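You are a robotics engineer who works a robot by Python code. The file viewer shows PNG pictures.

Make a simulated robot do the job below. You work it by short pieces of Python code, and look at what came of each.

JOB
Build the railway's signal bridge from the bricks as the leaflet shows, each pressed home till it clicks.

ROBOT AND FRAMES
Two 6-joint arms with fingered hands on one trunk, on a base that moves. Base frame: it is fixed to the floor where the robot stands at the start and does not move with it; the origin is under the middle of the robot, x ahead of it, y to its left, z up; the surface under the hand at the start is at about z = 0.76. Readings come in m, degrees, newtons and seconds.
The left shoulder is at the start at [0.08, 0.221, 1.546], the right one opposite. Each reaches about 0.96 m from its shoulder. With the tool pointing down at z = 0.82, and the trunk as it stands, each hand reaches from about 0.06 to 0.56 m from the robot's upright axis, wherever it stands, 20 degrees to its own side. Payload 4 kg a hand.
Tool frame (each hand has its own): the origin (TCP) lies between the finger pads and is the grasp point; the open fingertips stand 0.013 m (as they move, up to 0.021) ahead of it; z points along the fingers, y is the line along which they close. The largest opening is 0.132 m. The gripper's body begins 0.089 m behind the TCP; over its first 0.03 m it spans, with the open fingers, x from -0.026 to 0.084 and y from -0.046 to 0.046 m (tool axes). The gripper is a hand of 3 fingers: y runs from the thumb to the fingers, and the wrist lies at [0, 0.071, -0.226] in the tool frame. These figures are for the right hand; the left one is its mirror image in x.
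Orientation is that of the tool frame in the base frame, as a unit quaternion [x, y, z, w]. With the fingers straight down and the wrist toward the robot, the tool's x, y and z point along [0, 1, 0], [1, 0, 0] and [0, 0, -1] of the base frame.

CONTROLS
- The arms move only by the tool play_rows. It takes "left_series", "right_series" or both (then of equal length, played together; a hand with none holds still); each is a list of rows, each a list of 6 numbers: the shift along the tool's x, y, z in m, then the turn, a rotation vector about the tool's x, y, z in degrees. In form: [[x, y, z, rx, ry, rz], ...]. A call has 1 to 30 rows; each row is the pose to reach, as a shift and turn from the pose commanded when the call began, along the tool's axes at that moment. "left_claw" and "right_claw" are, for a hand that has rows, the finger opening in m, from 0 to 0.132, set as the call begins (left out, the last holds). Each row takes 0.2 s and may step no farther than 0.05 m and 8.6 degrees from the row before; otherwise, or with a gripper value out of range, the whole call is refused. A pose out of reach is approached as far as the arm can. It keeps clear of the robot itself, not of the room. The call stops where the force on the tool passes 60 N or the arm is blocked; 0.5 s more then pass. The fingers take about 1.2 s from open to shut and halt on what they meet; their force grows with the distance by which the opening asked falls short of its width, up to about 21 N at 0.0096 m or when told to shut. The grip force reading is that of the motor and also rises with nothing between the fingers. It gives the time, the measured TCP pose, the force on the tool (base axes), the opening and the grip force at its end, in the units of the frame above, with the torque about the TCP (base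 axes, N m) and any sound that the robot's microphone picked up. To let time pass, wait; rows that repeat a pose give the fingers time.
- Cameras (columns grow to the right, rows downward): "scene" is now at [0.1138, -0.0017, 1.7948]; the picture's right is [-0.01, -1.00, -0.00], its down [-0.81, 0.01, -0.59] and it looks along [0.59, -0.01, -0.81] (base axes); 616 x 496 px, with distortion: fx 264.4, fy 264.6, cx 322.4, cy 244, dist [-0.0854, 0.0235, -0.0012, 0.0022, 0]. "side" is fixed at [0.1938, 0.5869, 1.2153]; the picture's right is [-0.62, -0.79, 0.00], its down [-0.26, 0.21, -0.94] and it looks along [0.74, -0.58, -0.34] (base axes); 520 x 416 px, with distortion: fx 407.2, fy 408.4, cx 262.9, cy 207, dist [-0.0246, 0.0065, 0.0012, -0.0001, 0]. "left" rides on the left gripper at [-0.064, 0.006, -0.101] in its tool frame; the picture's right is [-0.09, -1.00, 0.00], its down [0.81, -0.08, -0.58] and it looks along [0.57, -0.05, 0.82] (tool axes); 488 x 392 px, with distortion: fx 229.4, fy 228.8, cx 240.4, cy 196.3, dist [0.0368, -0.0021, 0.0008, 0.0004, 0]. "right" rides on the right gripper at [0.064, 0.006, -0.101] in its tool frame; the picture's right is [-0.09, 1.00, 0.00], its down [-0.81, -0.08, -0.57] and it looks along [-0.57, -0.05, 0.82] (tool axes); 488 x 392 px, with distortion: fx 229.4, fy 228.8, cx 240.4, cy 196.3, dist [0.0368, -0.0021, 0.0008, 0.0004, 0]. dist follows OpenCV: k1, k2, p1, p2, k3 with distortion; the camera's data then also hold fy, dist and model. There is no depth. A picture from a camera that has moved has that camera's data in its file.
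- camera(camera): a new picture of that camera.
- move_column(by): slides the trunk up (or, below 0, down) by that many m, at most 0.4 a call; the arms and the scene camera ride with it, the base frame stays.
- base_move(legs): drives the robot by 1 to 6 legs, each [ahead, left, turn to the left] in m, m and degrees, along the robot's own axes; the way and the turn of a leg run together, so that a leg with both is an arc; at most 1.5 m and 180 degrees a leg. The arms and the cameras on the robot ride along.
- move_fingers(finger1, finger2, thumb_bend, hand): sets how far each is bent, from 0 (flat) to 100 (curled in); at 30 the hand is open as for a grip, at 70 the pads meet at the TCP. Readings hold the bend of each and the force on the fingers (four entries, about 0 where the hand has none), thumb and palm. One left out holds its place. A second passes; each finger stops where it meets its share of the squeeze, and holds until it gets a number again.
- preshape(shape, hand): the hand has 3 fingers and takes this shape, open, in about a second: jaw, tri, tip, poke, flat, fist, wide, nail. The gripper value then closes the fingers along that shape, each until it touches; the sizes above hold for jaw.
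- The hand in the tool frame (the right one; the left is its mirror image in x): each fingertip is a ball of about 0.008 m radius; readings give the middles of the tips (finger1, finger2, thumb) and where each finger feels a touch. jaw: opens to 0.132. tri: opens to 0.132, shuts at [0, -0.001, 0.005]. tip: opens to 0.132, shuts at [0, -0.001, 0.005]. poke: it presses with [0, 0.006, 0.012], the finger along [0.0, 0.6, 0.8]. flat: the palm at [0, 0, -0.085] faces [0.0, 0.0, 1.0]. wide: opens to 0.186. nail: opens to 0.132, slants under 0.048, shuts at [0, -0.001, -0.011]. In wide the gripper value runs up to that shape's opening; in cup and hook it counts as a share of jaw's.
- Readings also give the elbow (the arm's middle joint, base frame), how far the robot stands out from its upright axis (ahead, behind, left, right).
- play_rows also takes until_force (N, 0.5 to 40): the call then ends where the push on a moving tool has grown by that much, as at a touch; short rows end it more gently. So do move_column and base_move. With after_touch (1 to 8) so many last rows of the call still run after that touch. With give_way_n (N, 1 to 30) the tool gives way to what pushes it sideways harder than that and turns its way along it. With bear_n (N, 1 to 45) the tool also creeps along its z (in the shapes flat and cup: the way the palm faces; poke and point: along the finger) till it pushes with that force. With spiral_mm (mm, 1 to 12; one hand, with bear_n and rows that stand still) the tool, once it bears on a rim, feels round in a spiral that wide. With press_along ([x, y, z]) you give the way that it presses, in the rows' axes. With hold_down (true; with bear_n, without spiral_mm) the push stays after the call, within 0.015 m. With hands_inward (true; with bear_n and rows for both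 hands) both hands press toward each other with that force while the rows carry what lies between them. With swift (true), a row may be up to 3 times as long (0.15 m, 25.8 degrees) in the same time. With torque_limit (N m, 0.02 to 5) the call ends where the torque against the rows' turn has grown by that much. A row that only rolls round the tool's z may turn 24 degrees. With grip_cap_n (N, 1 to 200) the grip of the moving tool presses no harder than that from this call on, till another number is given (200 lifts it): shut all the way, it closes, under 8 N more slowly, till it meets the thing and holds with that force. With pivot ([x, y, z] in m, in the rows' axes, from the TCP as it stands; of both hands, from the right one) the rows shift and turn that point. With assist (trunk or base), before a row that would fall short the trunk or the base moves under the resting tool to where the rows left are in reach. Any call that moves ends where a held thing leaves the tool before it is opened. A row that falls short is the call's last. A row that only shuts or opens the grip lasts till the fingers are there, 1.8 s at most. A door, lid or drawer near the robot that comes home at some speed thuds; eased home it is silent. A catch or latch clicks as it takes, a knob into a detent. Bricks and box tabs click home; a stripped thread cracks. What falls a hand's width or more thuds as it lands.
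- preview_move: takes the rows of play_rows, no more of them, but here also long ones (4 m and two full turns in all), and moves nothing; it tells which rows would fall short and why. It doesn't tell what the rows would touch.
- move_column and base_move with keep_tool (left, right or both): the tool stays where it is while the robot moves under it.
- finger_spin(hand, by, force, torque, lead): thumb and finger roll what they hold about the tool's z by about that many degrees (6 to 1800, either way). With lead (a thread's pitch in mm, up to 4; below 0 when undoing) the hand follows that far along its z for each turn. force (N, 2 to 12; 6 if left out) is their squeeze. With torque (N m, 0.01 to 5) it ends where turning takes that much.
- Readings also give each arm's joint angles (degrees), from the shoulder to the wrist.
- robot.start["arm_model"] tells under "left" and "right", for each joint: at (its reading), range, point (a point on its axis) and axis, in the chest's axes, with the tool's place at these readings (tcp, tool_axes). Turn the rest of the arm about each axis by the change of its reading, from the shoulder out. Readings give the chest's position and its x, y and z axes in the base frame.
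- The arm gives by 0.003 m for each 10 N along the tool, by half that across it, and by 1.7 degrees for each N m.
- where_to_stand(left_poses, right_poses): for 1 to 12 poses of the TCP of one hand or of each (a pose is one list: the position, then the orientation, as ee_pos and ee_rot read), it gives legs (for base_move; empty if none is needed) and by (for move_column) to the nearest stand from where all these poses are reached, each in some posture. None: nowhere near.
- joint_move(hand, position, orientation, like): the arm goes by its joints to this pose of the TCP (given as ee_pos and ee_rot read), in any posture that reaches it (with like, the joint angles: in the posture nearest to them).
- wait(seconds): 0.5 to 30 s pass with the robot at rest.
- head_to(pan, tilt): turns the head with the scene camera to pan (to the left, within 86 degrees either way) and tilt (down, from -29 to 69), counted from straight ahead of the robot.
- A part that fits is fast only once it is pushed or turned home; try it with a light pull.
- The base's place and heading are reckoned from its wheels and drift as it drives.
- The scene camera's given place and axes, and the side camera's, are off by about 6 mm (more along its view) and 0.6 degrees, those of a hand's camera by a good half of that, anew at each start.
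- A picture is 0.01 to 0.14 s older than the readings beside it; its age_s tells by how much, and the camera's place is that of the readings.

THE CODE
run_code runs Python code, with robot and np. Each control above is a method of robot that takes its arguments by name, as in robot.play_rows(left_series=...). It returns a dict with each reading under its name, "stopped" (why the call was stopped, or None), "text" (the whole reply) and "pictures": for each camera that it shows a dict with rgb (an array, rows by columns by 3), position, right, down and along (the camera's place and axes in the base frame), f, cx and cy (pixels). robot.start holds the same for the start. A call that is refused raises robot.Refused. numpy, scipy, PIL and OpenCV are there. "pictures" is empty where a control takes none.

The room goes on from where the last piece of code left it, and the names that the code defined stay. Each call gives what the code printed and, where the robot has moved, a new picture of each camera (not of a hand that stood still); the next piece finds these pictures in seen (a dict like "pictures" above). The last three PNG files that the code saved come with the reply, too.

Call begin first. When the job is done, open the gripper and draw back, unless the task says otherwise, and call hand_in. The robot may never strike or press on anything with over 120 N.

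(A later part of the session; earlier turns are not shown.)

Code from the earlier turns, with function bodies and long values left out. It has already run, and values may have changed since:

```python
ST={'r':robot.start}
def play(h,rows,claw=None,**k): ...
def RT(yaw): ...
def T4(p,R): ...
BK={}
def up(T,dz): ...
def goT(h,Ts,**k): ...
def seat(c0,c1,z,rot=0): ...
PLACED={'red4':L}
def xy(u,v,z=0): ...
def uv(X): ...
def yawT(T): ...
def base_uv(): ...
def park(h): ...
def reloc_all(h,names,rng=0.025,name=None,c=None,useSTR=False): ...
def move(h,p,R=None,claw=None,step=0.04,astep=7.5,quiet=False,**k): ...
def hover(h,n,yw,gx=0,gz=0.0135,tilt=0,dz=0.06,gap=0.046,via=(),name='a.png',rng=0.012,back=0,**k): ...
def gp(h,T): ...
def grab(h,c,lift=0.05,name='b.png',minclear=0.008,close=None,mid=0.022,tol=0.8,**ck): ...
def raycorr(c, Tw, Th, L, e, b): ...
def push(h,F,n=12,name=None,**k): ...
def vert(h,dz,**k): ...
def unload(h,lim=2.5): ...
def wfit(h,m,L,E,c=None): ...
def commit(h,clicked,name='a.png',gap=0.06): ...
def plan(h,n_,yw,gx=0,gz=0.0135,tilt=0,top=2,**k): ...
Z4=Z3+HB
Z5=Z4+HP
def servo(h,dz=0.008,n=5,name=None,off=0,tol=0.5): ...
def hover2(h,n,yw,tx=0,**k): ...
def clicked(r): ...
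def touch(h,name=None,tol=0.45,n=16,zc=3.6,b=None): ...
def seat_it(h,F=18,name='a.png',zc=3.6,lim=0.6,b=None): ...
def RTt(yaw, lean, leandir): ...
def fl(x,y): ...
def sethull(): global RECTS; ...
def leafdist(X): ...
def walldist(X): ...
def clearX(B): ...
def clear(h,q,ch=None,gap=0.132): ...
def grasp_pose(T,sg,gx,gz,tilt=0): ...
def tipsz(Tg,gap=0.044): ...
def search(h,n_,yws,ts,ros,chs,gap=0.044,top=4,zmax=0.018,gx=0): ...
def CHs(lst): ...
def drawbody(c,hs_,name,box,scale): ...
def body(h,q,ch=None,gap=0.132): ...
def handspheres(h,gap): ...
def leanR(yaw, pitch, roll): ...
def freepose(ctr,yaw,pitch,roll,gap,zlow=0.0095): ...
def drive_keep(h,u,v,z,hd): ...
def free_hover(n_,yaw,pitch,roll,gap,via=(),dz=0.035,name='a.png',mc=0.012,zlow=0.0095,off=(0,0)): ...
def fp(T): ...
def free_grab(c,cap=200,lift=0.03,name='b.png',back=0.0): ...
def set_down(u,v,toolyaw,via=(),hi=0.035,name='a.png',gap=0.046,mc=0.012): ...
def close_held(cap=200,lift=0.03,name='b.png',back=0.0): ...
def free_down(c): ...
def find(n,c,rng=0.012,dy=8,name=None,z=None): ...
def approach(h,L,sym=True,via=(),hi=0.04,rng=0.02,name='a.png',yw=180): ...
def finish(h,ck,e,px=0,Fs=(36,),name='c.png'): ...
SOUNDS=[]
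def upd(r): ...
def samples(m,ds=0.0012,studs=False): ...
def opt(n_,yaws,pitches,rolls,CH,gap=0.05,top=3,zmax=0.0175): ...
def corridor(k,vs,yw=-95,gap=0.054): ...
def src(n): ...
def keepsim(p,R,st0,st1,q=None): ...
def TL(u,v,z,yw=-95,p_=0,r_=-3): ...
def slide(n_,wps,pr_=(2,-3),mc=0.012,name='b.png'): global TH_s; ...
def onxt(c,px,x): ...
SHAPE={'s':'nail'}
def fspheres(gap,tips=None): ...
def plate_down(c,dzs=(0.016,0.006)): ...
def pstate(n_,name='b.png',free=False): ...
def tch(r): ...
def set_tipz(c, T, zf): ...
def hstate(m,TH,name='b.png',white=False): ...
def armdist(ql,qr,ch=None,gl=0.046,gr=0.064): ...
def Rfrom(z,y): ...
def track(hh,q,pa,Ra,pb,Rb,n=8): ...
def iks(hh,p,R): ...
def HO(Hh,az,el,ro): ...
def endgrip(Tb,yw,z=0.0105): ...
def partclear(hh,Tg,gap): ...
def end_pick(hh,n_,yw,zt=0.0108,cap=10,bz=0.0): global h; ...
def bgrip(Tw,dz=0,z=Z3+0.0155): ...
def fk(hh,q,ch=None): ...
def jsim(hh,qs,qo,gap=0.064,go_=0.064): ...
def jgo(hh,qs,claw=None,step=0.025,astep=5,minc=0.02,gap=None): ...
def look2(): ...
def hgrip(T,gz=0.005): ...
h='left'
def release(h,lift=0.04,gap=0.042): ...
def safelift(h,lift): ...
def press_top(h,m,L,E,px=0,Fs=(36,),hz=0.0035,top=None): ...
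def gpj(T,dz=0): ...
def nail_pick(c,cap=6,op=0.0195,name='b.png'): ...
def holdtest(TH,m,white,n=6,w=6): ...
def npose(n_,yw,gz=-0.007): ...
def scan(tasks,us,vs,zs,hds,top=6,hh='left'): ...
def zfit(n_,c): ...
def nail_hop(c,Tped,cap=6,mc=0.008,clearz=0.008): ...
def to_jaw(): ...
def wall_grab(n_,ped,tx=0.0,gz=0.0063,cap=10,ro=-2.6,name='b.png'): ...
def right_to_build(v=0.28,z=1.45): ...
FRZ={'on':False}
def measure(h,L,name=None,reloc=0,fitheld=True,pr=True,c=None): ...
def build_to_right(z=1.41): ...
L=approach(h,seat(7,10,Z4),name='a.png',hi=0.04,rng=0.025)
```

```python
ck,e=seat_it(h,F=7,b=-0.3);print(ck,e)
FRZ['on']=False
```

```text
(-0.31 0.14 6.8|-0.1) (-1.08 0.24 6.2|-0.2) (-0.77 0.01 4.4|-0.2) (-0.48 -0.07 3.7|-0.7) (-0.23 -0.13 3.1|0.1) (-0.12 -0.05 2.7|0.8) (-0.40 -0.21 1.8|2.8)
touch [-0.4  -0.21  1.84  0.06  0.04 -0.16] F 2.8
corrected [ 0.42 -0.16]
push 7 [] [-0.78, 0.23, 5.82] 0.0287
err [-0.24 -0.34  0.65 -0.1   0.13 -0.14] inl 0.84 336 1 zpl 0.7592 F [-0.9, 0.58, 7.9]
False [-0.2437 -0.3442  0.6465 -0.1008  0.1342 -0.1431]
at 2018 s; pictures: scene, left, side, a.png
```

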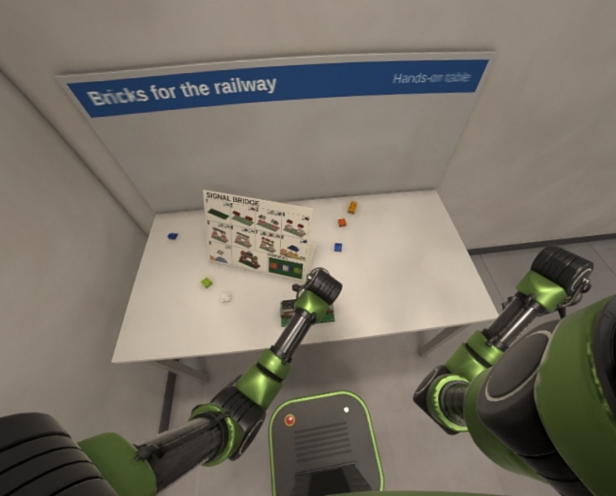

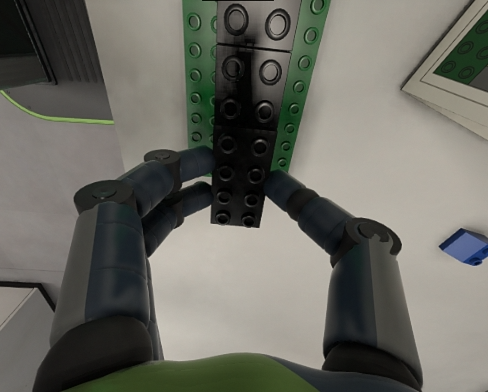

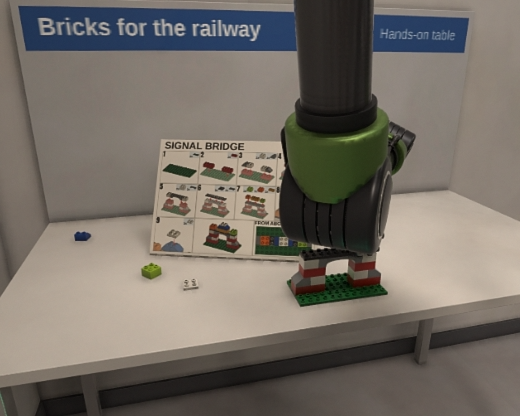

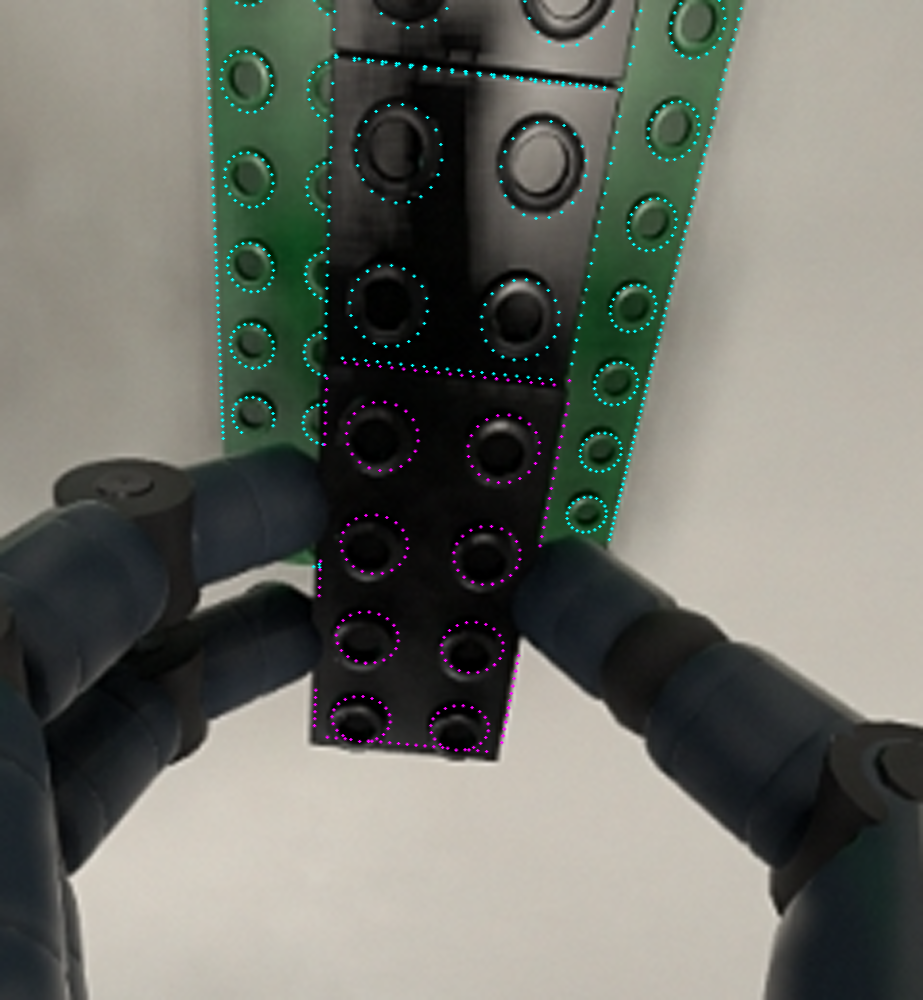

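```python
for i in range(2):c,Tw,Th,e=measure(h,L,'a.png',fitheld=2)
print(raycorr(c,Tw,Th,L,e,np.clip(e[2]-3.3,-1.5,1.5)))
```

```text
err [-0.43  0.2   2.31 -0.22  0.69  0.06] inl 0.84 338 0.98 zpl 0.7592 F [-0.78, 0.75, 7.89]
err [-0.37  0.21  2.43 -0.25  0.62  0.08] inl 0.84 338 0.99 zpl 0.7592 F [-1.3, 0.4, 7.99]
[0.1328 0.2347]
at 2019 s; pictures: scene, side, a.png
```

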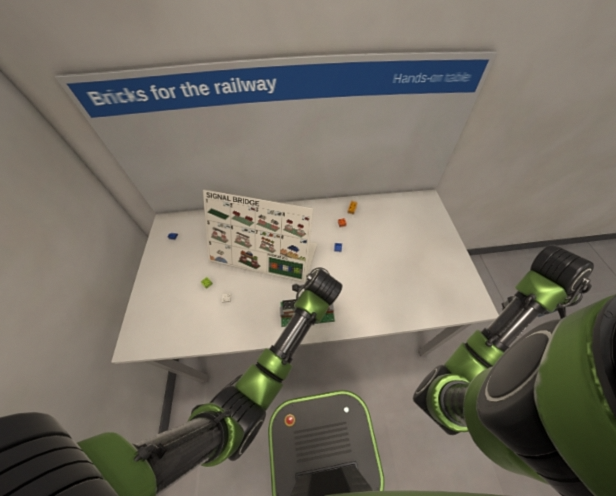

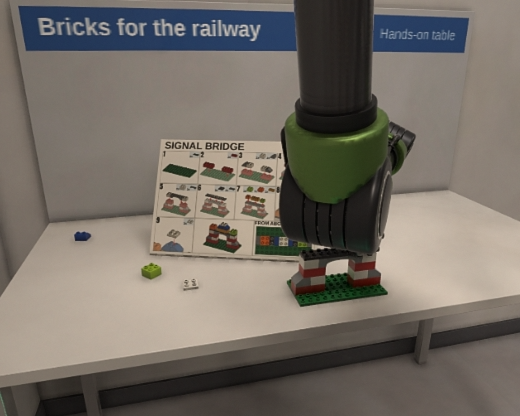

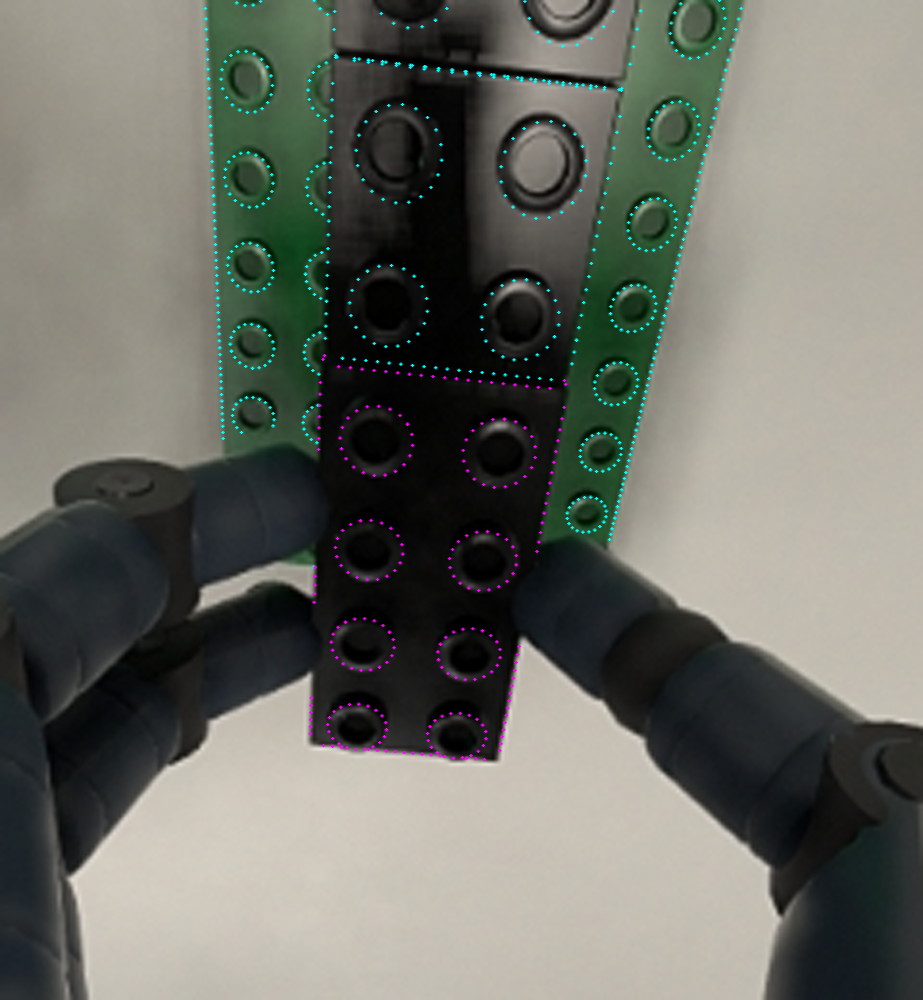

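```python
ck=finish(h,False,e,Fs=(36,42));print(ck,SOUNDS[-3:])
```

```text
released at 0.25 [] [0.02, 0.08, 0.11] 0.0428 [0.0, 0.1, 0.0, 0.0, 0.0, 0.0]
seat err [-1.    0.17  2.01  0.13  0.33  0.02] inl 0.9 0.89 165
press offset [ 0.2  0.1  1.2  0.1  0.3 -0.2] [-0.07, -0.03, -0.1]
   >> 2036.4 heard: click
press 36 ['heard: click'] [1.66, 4.36, 28.77] 0.862
seat err [-0.35  0.18 -1.05 -0.    0.2   0.2 ] inl 0.88 1.0 153
placed blackR 14 plate from start 1.1 mm
True [(1563.2, 'heard: click'), (1900.6, 'heard: click'), (2036.4, 'heard: click')]
at 2047 s; pictures: scene, left, side, c.png
```

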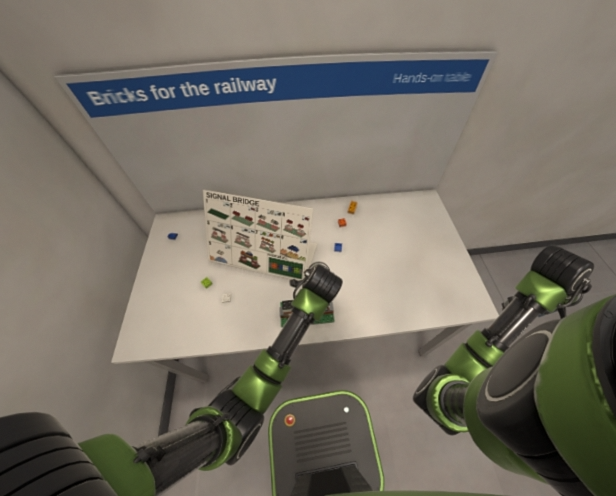

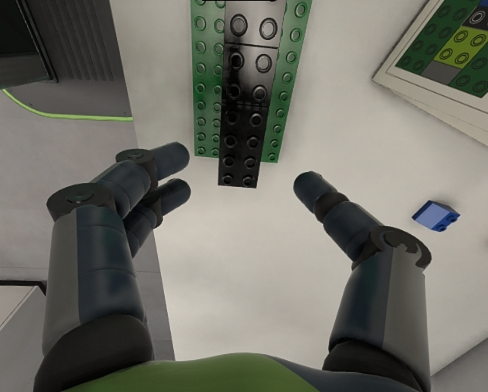

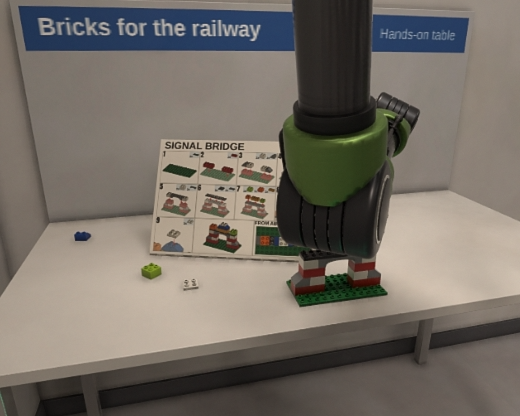

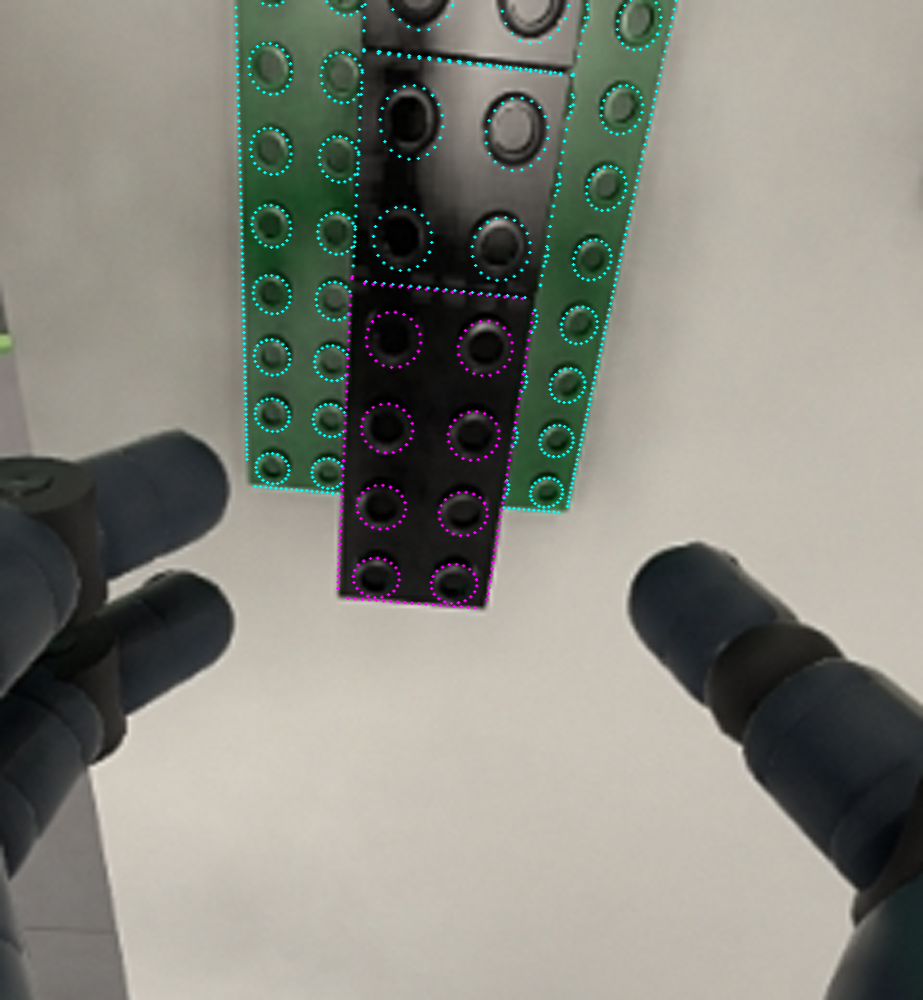

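```python
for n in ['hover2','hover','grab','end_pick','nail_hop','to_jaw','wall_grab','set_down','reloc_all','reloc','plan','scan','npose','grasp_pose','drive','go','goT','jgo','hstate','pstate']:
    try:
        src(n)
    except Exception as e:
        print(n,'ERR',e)
print({k:(np.round(uv(v['T'][:3,3]),3),round(yawT(v['T']))) for k,v in BK.items() if k not in PLACED})
```

```text
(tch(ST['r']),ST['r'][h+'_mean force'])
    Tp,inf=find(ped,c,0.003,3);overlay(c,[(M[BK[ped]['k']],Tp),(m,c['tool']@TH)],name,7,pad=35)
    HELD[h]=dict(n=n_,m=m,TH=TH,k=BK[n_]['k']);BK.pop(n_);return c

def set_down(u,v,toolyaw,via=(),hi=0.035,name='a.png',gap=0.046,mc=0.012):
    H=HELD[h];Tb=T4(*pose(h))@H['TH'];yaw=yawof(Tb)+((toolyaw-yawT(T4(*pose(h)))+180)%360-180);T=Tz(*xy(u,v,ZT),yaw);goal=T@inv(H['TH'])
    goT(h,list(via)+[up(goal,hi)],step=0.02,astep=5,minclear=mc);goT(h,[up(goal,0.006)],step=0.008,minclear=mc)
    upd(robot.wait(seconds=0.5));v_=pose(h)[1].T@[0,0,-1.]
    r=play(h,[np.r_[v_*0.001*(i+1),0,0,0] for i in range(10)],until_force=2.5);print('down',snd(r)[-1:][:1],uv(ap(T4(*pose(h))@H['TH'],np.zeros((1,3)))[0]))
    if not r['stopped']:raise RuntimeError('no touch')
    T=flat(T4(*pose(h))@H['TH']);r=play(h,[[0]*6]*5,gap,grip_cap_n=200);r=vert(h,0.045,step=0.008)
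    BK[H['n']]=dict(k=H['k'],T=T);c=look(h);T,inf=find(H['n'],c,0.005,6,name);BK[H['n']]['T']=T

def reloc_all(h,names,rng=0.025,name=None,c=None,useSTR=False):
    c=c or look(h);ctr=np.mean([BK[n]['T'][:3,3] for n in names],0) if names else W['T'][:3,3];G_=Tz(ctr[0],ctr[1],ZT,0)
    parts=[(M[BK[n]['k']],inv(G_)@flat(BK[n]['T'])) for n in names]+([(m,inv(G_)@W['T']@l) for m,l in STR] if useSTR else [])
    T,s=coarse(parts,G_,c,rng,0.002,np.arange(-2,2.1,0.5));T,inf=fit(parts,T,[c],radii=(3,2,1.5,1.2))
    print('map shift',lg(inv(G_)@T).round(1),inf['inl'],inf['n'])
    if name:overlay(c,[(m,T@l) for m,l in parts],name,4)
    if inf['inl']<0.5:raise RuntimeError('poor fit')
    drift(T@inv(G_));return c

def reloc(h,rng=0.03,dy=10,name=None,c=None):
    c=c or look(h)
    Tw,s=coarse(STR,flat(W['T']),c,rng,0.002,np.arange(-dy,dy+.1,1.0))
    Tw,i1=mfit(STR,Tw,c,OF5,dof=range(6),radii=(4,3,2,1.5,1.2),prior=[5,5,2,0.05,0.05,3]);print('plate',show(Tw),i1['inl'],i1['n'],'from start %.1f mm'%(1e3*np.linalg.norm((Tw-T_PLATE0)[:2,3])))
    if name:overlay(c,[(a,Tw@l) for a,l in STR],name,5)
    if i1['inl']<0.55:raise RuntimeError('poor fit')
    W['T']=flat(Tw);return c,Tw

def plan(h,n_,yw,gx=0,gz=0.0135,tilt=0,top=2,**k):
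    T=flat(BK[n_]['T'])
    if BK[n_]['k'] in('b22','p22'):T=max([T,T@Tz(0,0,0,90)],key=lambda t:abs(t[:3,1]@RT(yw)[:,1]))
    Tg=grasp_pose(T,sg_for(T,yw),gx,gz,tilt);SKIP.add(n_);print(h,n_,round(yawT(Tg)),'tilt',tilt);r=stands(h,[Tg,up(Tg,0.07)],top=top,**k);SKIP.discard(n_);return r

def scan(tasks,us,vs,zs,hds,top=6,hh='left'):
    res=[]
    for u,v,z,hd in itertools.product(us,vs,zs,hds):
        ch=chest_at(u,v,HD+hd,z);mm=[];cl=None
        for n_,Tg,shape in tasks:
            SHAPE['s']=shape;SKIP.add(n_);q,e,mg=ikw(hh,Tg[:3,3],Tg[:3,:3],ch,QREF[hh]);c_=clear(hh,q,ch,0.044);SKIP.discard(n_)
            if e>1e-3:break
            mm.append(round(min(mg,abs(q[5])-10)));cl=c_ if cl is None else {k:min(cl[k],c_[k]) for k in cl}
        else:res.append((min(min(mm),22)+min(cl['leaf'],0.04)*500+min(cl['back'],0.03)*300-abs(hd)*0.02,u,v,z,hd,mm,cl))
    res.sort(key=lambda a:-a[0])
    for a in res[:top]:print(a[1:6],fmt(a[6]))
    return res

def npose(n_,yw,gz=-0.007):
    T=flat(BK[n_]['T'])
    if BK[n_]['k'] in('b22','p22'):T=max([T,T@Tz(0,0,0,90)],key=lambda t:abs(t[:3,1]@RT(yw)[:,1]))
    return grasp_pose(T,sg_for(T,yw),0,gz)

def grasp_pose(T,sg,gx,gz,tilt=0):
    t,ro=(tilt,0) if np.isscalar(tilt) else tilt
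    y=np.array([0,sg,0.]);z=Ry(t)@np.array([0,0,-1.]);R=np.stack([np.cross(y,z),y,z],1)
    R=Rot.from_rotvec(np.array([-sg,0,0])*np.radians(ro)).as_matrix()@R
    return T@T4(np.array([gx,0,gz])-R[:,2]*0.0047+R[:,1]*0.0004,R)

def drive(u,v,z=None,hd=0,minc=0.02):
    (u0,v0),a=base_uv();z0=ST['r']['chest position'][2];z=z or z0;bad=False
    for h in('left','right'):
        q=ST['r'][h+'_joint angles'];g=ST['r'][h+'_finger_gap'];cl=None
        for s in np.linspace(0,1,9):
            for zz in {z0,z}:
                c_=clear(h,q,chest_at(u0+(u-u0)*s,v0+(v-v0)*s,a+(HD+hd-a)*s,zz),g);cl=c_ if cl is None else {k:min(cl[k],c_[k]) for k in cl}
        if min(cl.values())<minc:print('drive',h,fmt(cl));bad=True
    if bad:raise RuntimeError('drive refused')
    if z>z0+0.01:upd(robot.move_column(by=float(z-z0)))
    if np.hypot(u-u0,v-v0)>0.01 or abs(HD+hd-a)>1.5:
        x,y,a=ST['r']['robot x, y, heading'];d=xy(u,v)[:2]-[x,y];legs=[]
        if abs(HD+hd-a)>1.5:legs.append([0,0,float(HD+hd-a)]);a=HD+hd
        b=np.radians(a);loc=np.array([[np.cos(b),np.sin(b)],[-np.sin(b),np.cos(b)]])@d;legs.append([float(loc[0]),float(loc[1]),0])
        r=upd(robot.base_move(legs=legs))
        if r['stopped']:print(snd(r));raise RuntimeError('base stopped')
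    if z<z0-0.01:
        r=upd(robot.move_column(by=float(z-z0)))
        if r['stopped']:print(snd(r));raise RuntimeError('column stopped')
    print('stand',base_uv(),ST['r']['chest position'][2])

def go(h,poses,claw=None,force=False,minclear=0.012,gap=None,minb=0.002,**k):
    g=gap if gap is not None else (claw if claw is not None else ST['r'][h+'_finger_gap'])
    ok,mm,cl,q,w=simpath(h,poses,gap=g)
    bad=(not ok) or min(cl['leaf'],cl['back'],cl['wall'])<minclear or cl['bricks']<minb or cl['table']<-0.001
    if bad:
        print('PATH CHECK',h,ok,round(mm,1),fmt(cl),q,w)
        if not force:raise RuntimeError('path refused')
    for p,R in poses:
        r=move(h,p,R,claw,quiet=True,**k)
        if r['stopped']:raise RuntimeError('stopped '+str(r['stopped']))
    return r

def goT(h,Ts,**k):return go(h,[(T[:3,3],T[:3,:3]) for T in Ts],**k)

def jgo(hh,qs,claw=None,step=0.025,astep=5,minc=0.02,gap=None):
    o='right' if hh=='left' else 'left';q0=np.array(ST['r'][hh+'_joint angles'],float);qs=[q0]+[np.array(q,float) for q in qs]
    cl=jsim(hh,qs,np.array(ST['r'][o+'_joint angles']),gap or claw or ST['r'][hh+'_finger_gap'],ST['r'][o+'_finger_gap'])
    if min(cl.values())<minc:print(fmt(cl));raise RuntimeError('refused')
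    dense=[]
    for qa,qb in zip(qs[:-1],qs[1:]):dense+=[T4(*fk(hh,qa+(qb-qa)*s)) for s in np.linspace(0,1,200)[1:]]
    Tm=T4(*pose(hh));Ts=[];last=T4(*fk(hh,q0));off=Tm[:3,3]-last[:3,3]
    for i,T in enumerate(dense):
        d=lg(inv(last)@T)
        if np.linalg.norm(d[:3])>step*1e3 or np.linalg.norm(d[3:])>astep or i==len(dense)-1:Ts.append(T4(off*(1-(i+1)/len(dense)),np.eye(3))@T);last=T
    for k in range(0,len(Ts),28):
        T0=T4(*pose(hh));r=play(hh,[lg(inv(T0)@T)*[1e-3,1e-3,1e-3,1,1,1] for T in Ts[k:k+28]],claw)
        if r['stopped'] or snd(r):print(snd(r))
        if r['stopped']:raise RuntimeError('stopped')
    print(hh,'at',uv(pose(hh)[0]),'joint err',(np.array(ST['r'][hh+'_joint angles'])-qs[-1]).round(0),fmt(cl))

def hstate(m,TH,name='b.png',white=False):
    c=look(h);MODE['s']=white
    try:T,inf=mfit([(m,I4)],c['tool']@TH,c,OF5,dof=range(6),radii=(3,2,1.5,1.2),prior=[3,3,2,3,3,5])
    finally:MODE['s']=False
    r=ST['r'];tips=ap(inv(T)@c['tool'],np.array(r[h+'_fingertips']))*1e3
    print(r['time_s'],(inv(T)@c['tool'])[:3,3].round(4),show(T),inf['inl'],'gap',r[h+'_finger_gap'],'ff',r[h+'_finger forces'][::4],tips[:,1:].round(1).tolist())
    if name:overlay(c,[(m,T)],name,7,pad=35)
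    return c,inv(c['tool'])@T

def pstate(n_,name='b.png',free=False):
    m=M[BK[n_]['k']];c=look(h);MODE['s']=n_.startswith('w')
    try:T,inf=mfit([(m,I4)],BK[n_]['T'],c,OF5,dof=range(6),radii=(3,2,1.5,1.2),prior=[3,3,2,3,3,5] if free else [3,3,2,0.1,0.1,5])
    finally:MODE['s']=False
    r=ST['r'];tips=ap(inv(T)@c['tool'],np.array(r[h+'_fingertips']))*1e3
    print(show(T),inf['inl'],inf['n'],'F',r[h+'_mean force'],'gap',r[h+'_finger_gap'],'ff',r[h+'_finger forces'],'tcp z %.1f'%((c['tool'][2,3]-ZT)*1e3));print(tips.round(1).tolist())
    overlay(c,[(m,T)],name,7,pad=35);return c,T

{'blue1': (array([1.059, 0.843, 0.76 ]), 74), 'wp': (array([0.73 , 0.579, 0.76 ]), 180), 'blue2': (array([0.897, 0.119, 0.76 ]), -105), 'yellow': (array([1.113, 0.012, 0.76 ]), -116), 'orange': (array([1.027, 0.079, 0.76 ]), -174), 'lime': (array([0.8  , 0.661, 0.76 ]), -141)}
at 2047 s; pictures: none, as the robot has not moved
```

```python
for n_,yw,gz in [('orange',-174,0.0125),('orange',-84,0.0125),('yellow',-115,0.0135),('blue2',-104,0.0095)]:
    print(n_,yw);scan([(n_,npose(n_,yw,gz),'jaw'),(n_,up(npose(n_,yw,gz),0.06),'jaw')],[0.36,0.42],[0.065,0.12],[1.38,1.41,1.45,1.5],[-45],top=3)
SHAPE['s']='jaw'
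print('lime');scan([('lime',npose('lime',-140,0.0125),'jaw')],[0.145,0.2,0.25],[0.35,0.426,0.5],[1.40,1.46],[0],top=4)
SHAPE['s']='jaw'
```

```text
orange -174
(0.36, 0.12, 1.41, -45, [26, 22]) leaf=0.081 back=0.100 wall=0.797 table=0.005 bricks=0.043
(0.36, 0.12, 1.45, -45, [29, 24]) leaf=0.082 back=0.100 wall=0.797 table=0.005 bricks=0.043
(0.36, 0.12, 1.5, -45, [30, 28]) leaf=0.082 back=0.100 wall=0.797 table=0.005 bricks=0.043
orange -84
(0.36, 0.065, 1.5, -45, [28, 17]) leaf=0.112 back=0.109 wall=0.852 table=0.005 bricks=0.033
(0.36, 0.12, 1.5, -45, [17, 16]) leaf=0.112 back=0.106 wall=0.797 table=0.005 bricks=0.033
(0.42, 0.065, 1.5, -45, [22, 13]) leaf=0.108 back=0.109 wall=0.852 table=0.005 bricks=0.033
yellow -115
(0.36, 0.065, 1.38, -45, [30, 22]) leaf=0.121 back=0.039 wall=0.852 table=0.006 bricks=0.076
(0.36, 0.065, 1.41, -45, [33, 26]) leaf=0.131 back=0.039 wall=0.852 table=0.006 bricks=0.076
(0.42, 0.065, 1.45, -45, [35, 26]) leaf=0.120 back=0.039 wall=0.852 table=0.006 bricks=0.076
blue2 -104
(0.36, 0.065, 1.5, -45, [32, 24]) leaf=0.055 back=0.261 wall=0.849 table=0.002 bricks=0.101
(0.42, 0.065, 1.5, -45, [30, 22]) leaf=0.055 back=0.261 wall=0.825 table=0.002 bricks=0.101
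(0.36, 0.12, 1.5, -45, [27, 19]) leaf=0.055 back=0.261 wall=0.797 table=0.002 bricks=0.101
lime
(0.145, 0.35, 1.4, 0, [37]) leaf=0.070 back=0.353 wall=0.355 table=0.005 bricks=0.037
(0.145, 0.35, 1.46, 0, [29]) leaf=0.070 back=0.353 wall=0.355 table=0.005 bricks=0.037
(0.145, 0.426, 1.4, 0, [45]) leaf=0.070 back=0.353 wall=0.355 table=0.005 bricks=0.037
(0.145, 0.426, 1.46, 0, [30]) leaf=0.070 back=0.353 wall=0.355 table=0.005 bricks=0.037
at 2047 s; pictures: none, as the robot has not moved
```

```python
build_to_right(1.45)
c=reloc_all(h,['orange','yellow'],name='a.png')
print(ST['r'][h+'_joint angles'],base_uv())
```

```text
stand (array([0.2005, 0.0806]), -27.6) 1.4492
stand (array([0.4163, 0.053 ]), -73.4) 1.4481
[ 0.7956 -0.2454  0.9898] -178.03900394673178
map shift [ 2.8 -5.9  0.   0.   0.   0.2] 0.86 266
[10.5, 2.7, 0.0, 97.1, -40.6, -97.6, -96.3] (array([0.4111, 0.0593]), -73.4)
at 2060 s; pictures: scene, right, left, side, a.png
```

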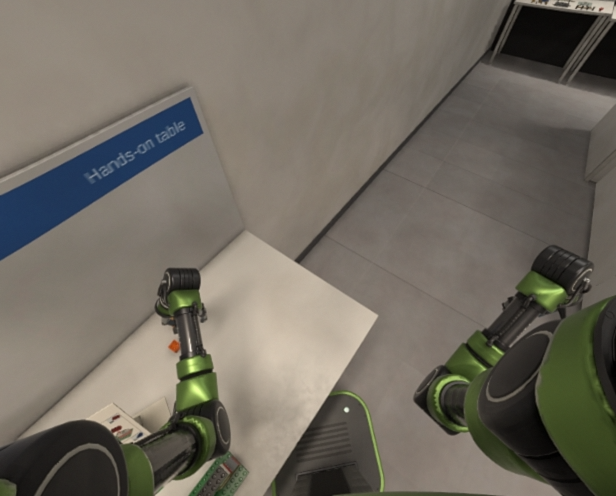

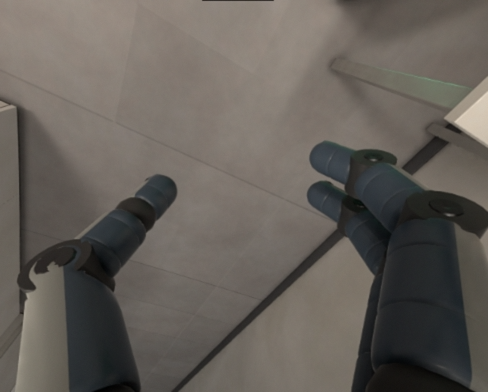

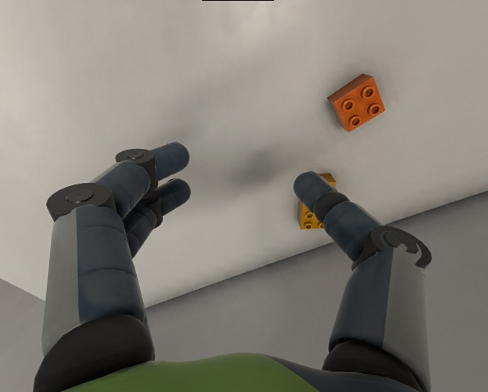

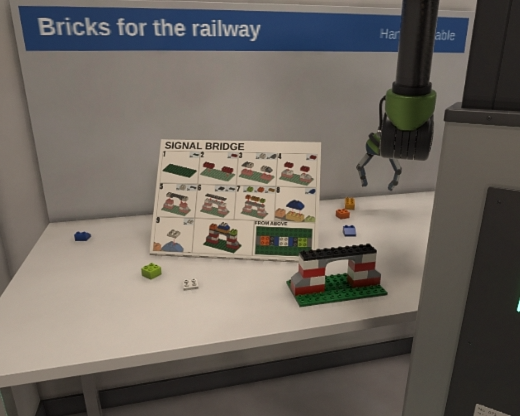

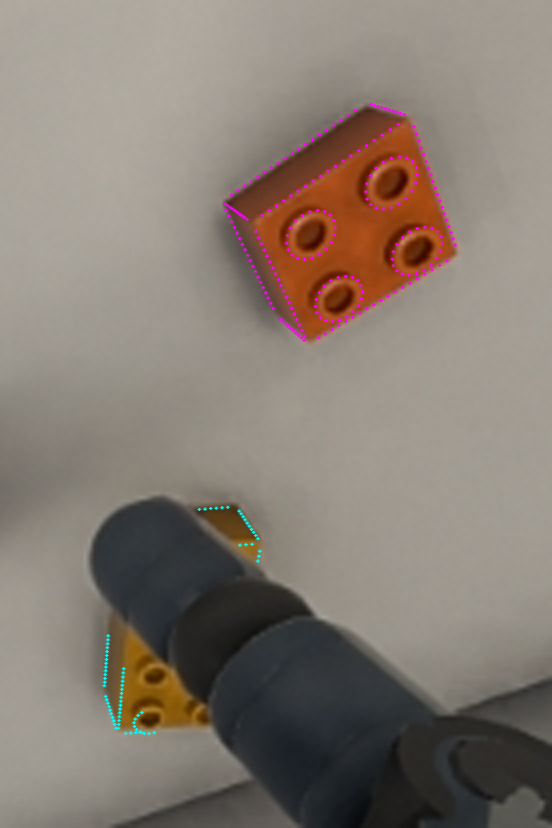

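```python
r=play(h,[[0]*6]*3,0.046,grip_cap_n=200)
c=hover2(h,'orange',-174,gz=0.0125,via=[T4(xy(1.01,0.03,0.86),RT(-150))])
print(ST['r'][h+'_joint angles'])
```

```text
orange uvz=[1.0281 0.0787 0.7605] tilt=[0. 0.] yawT=95.67 0.97 149 moved 0.7 mm
[31.5, -6.6, 0.0, 101.5, -15.8, -57.2, -155.1]
at 2065 s; pictures: scene, left, side, a.png
```

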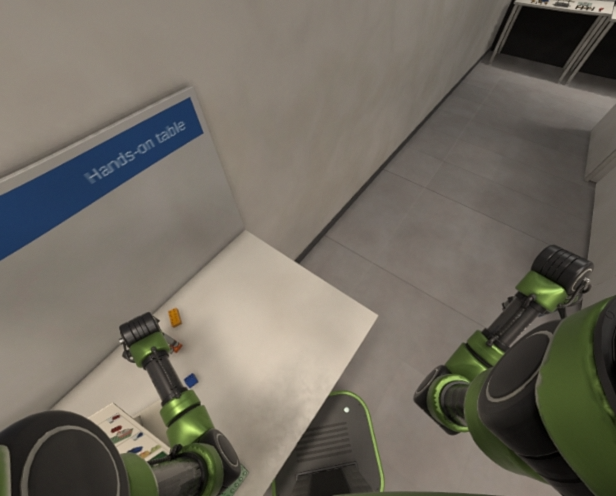

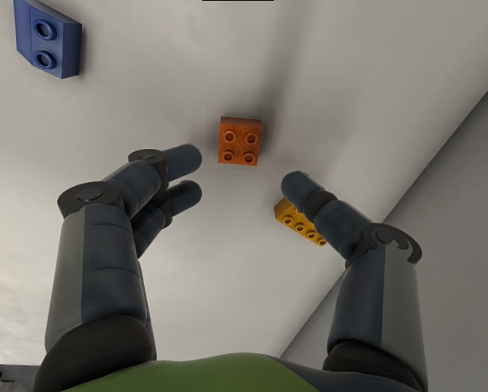

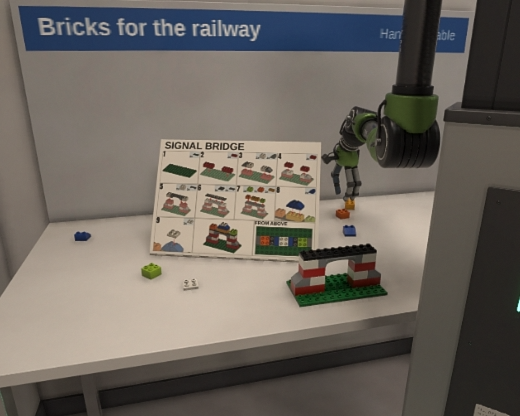

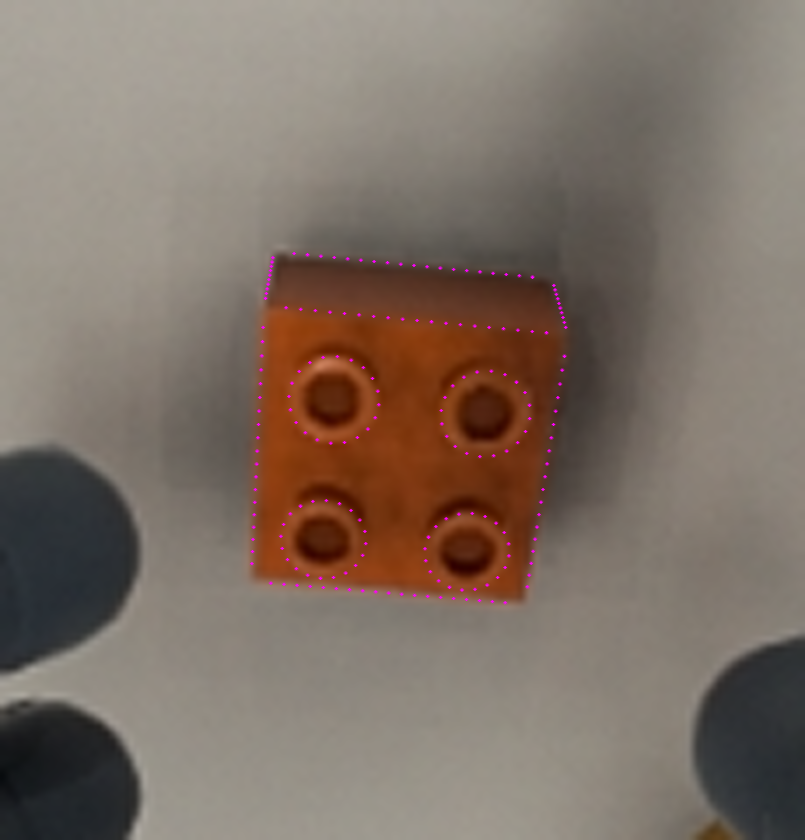

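```python
grab(h,c,tol=0.7)
```

```text
orange uvz=[1.028  0.0789 0.7605] tilt=[0. 0.] yawT=95.46 0.78 148 moved 0.1 mm
at grasp [ 0.2  0.   0.6  0.1  0.  -0.1] [-0.7, -0.2, -0.4]
gap=0.0285 gf=21.0 ff=[9.8, 9.7, 0.0, 0.1, 19.7, 0.0] tips=[[-0.0126, 0.0208, 0.0048], [0.012, 0.0207, 0.0056], [0.0003, -0.0213, 0.0032]] F=[0.2, 0.7, 1.3] []
held [ 1.05  0.45  1.9   1.33 -0.22 -0.32] 1.0 93 0.0285 []
at 2073 s; pictures: scene, left, side, b.png
```

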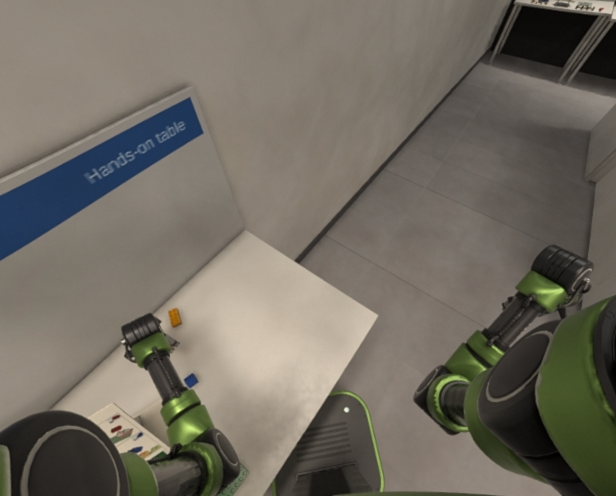

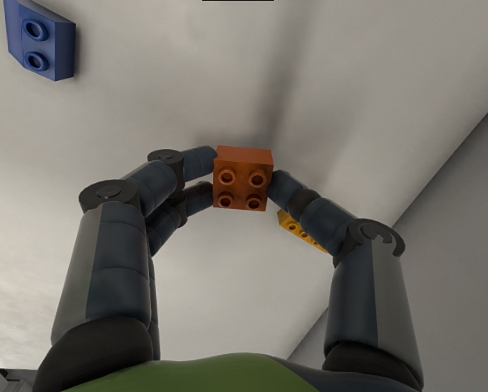

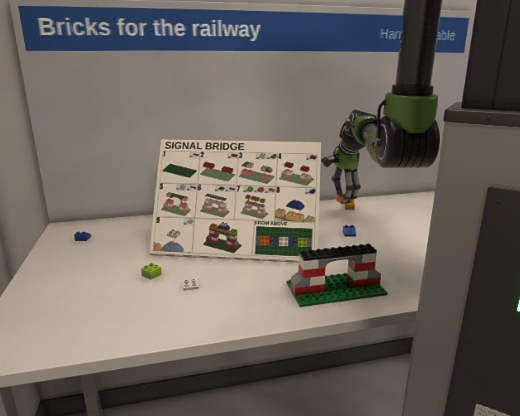

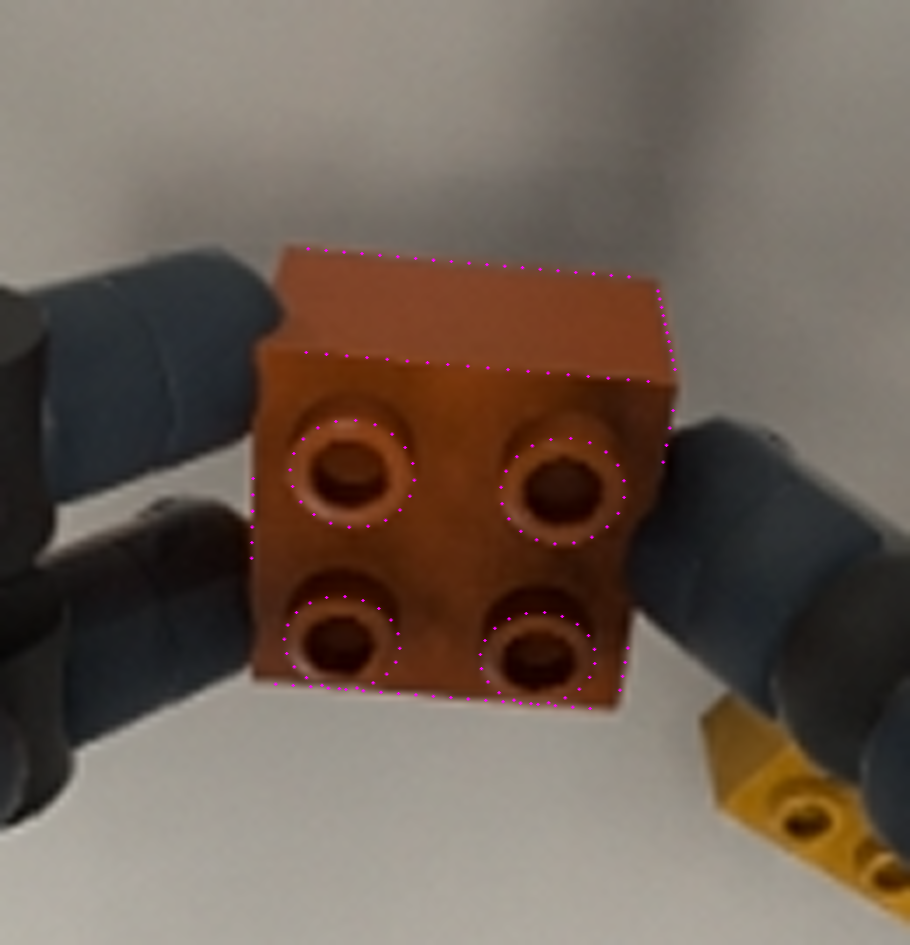

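```python
goT(h,[T4(xy(1.0,0.02,0.87),RT(-155))])
right_to_build(0.34,1.46)
L=approach(h,seat(1,2,Z5),name='a.png',hi=0.04,rng=0.025)
print(ST['r'][h+'_joint angles'])
```

```text
stand (array([0.2047, 0.0797]), -73.2) 1.4587
stand (array([0.1704, 0.3415]), -26.8) 1.4584
[0.6537 0.4384 0.9711] -129.08199070390225
err [-0.13  0.23 39.9   0.23  0.03  1.09] inl 0.89 914 0.81 zpl 0.7600 F [-0.35, 0.06, -0.48]
map shift [ 1.4 -0.8  0.   0.   0.  -0.9]
[-33.5, 2.0, 0.0, 102.9, -20.1, -71.7, -147.5]
at 2091 s; pictures: scene, right, left, side, a.png
```

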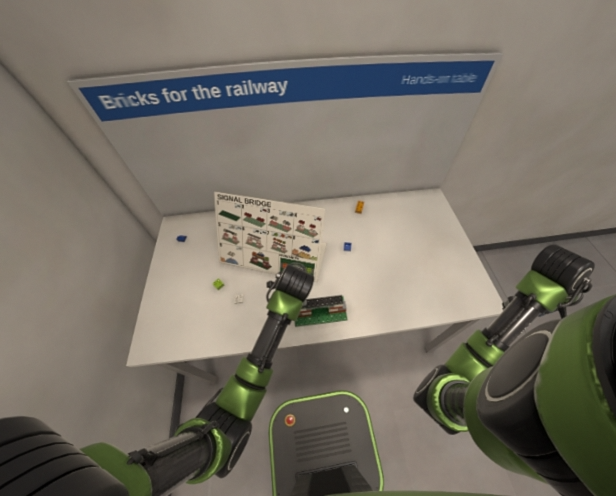

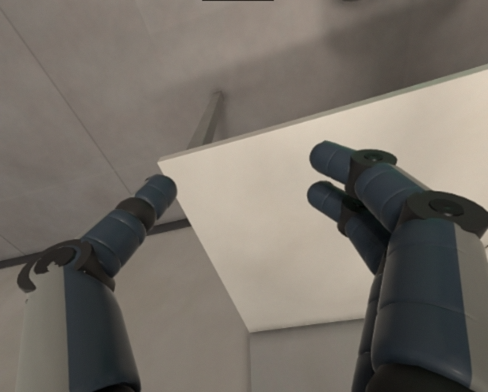

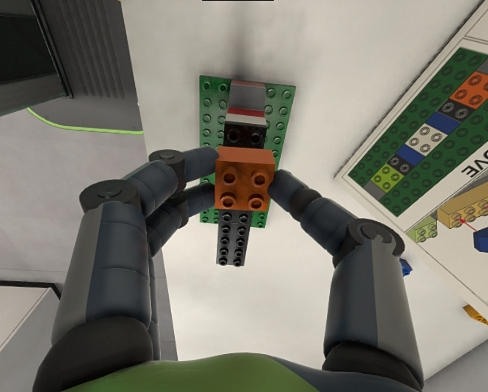

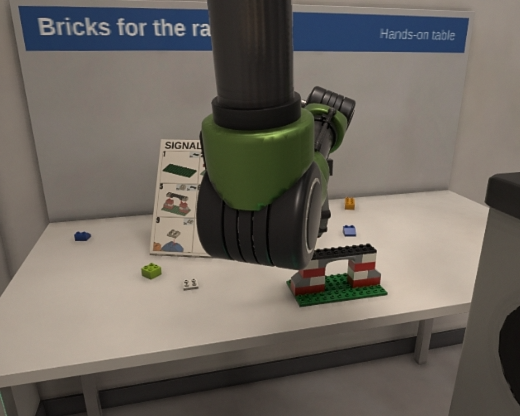

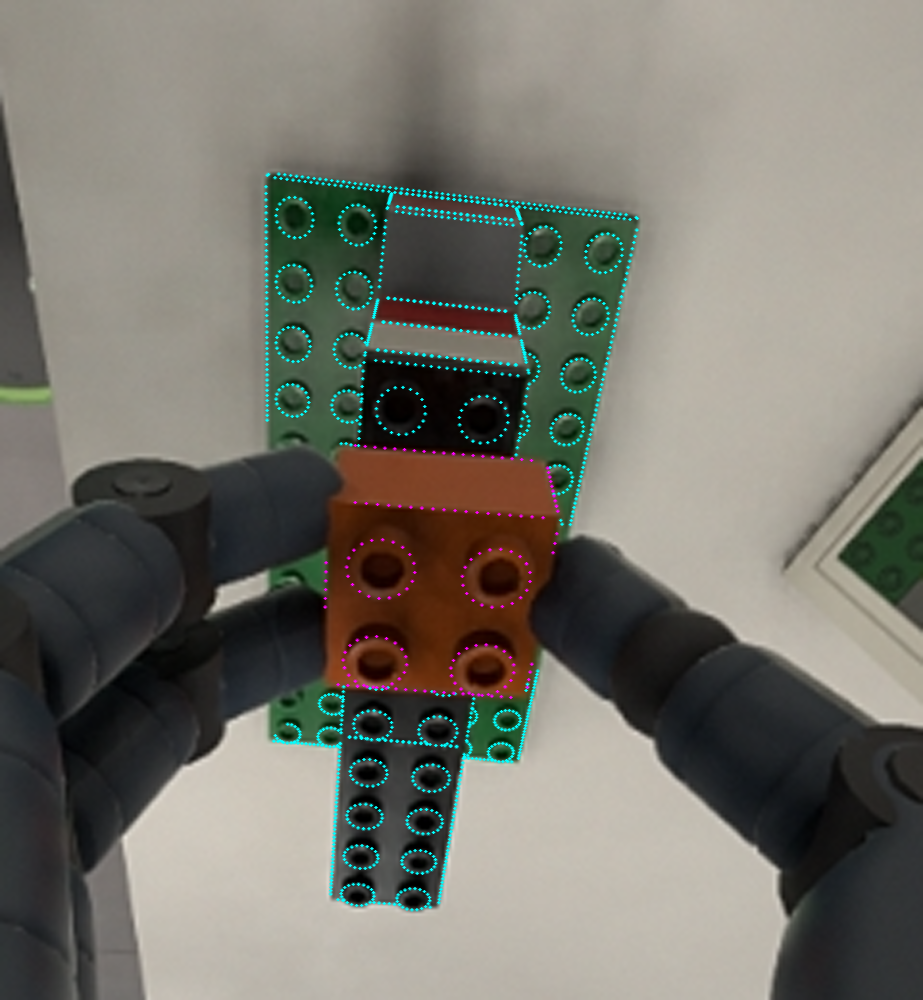

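```python
e=servo(h,0.018);e=servo(h,0.008)
ck,e=seat_it(h,F=18);print(ck,e)
```

```text
err [-0.16  0.06 39.92  0.28  0.06  1.26] inl 0.87 915 0.83 zpl 0.7600 F [0.25, 0.06, 0.19]
err [ 0.94  0.31 18.38  0.08 -0.14 -0.2 ] inl 0.89 928 0.96 zpl 0.7594 F [-0.02, -0.28, -0.35]
err [-1.15  0.56 18.92  0.19  0.35  0.44] inl 0.91 924 0.88 zpl 0.7595 F [-0.17, 0.26, -0.21]
err [ 0.46  0.07 18.49 -0.25 -0.15  0.07] inl 0.89 941 0.94 zpl 0.7603 F [0.15, -0.07, 0.13]
err [ 0.45  0.07 18.51 -0.23 -0.15  0.16] inl 0.9 938 0.95 zpl 0.7603 F [0.06, 0.05, 0.17]
err [ 0.1  -1.19  7.18 -0.21 -0.13  0.21] inl 0.93 936 0.98 zpl 0.7605 F [-0.24, 0.23, 0.3]
err [ 0.25  0.1   7.65  0.42  0.23 -0.29] inl 0.89 920 0.96 zpl 0.7602 F [0.19, 0.22, 0.46]
(0.63 0.30 7.3|0.2) (-0.14 0.34 6.5|0.2) (0.36 0.29 5.4|0.5) (0.78 0.17 4.2|0.0) (0.75 0.11 4.3|-0.2) (-0.48 0.31 5.2|0.1) (-0.04 0.23 3.8|0.2) (-0.15 0.15 3.4|0.5) (-0.15 0.21 3.2|1.8) (-0.27 0.16 2.6|2.9)
touch [-0.27  0.16  2.57  0.44  0.35 -0.32] F 2.9
corrected [0.12 0.19]
   >> 2116.7 heard: click
push 18 ['heard: click'] [-1.11, 2.21, 14.7] 0.0296
err [-0.2   0.12 -0.38 -0.01  0.07 -0.32] inl 0.93 932 0.99 zpl 0.7604 F [-0.5, 2.34, 18.52]
True [-0.1976  0.1188 -0.3764 -0.0132  0.0674 -0.3188]
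at 2117 s; pictures: scene, left, side, a.png
```

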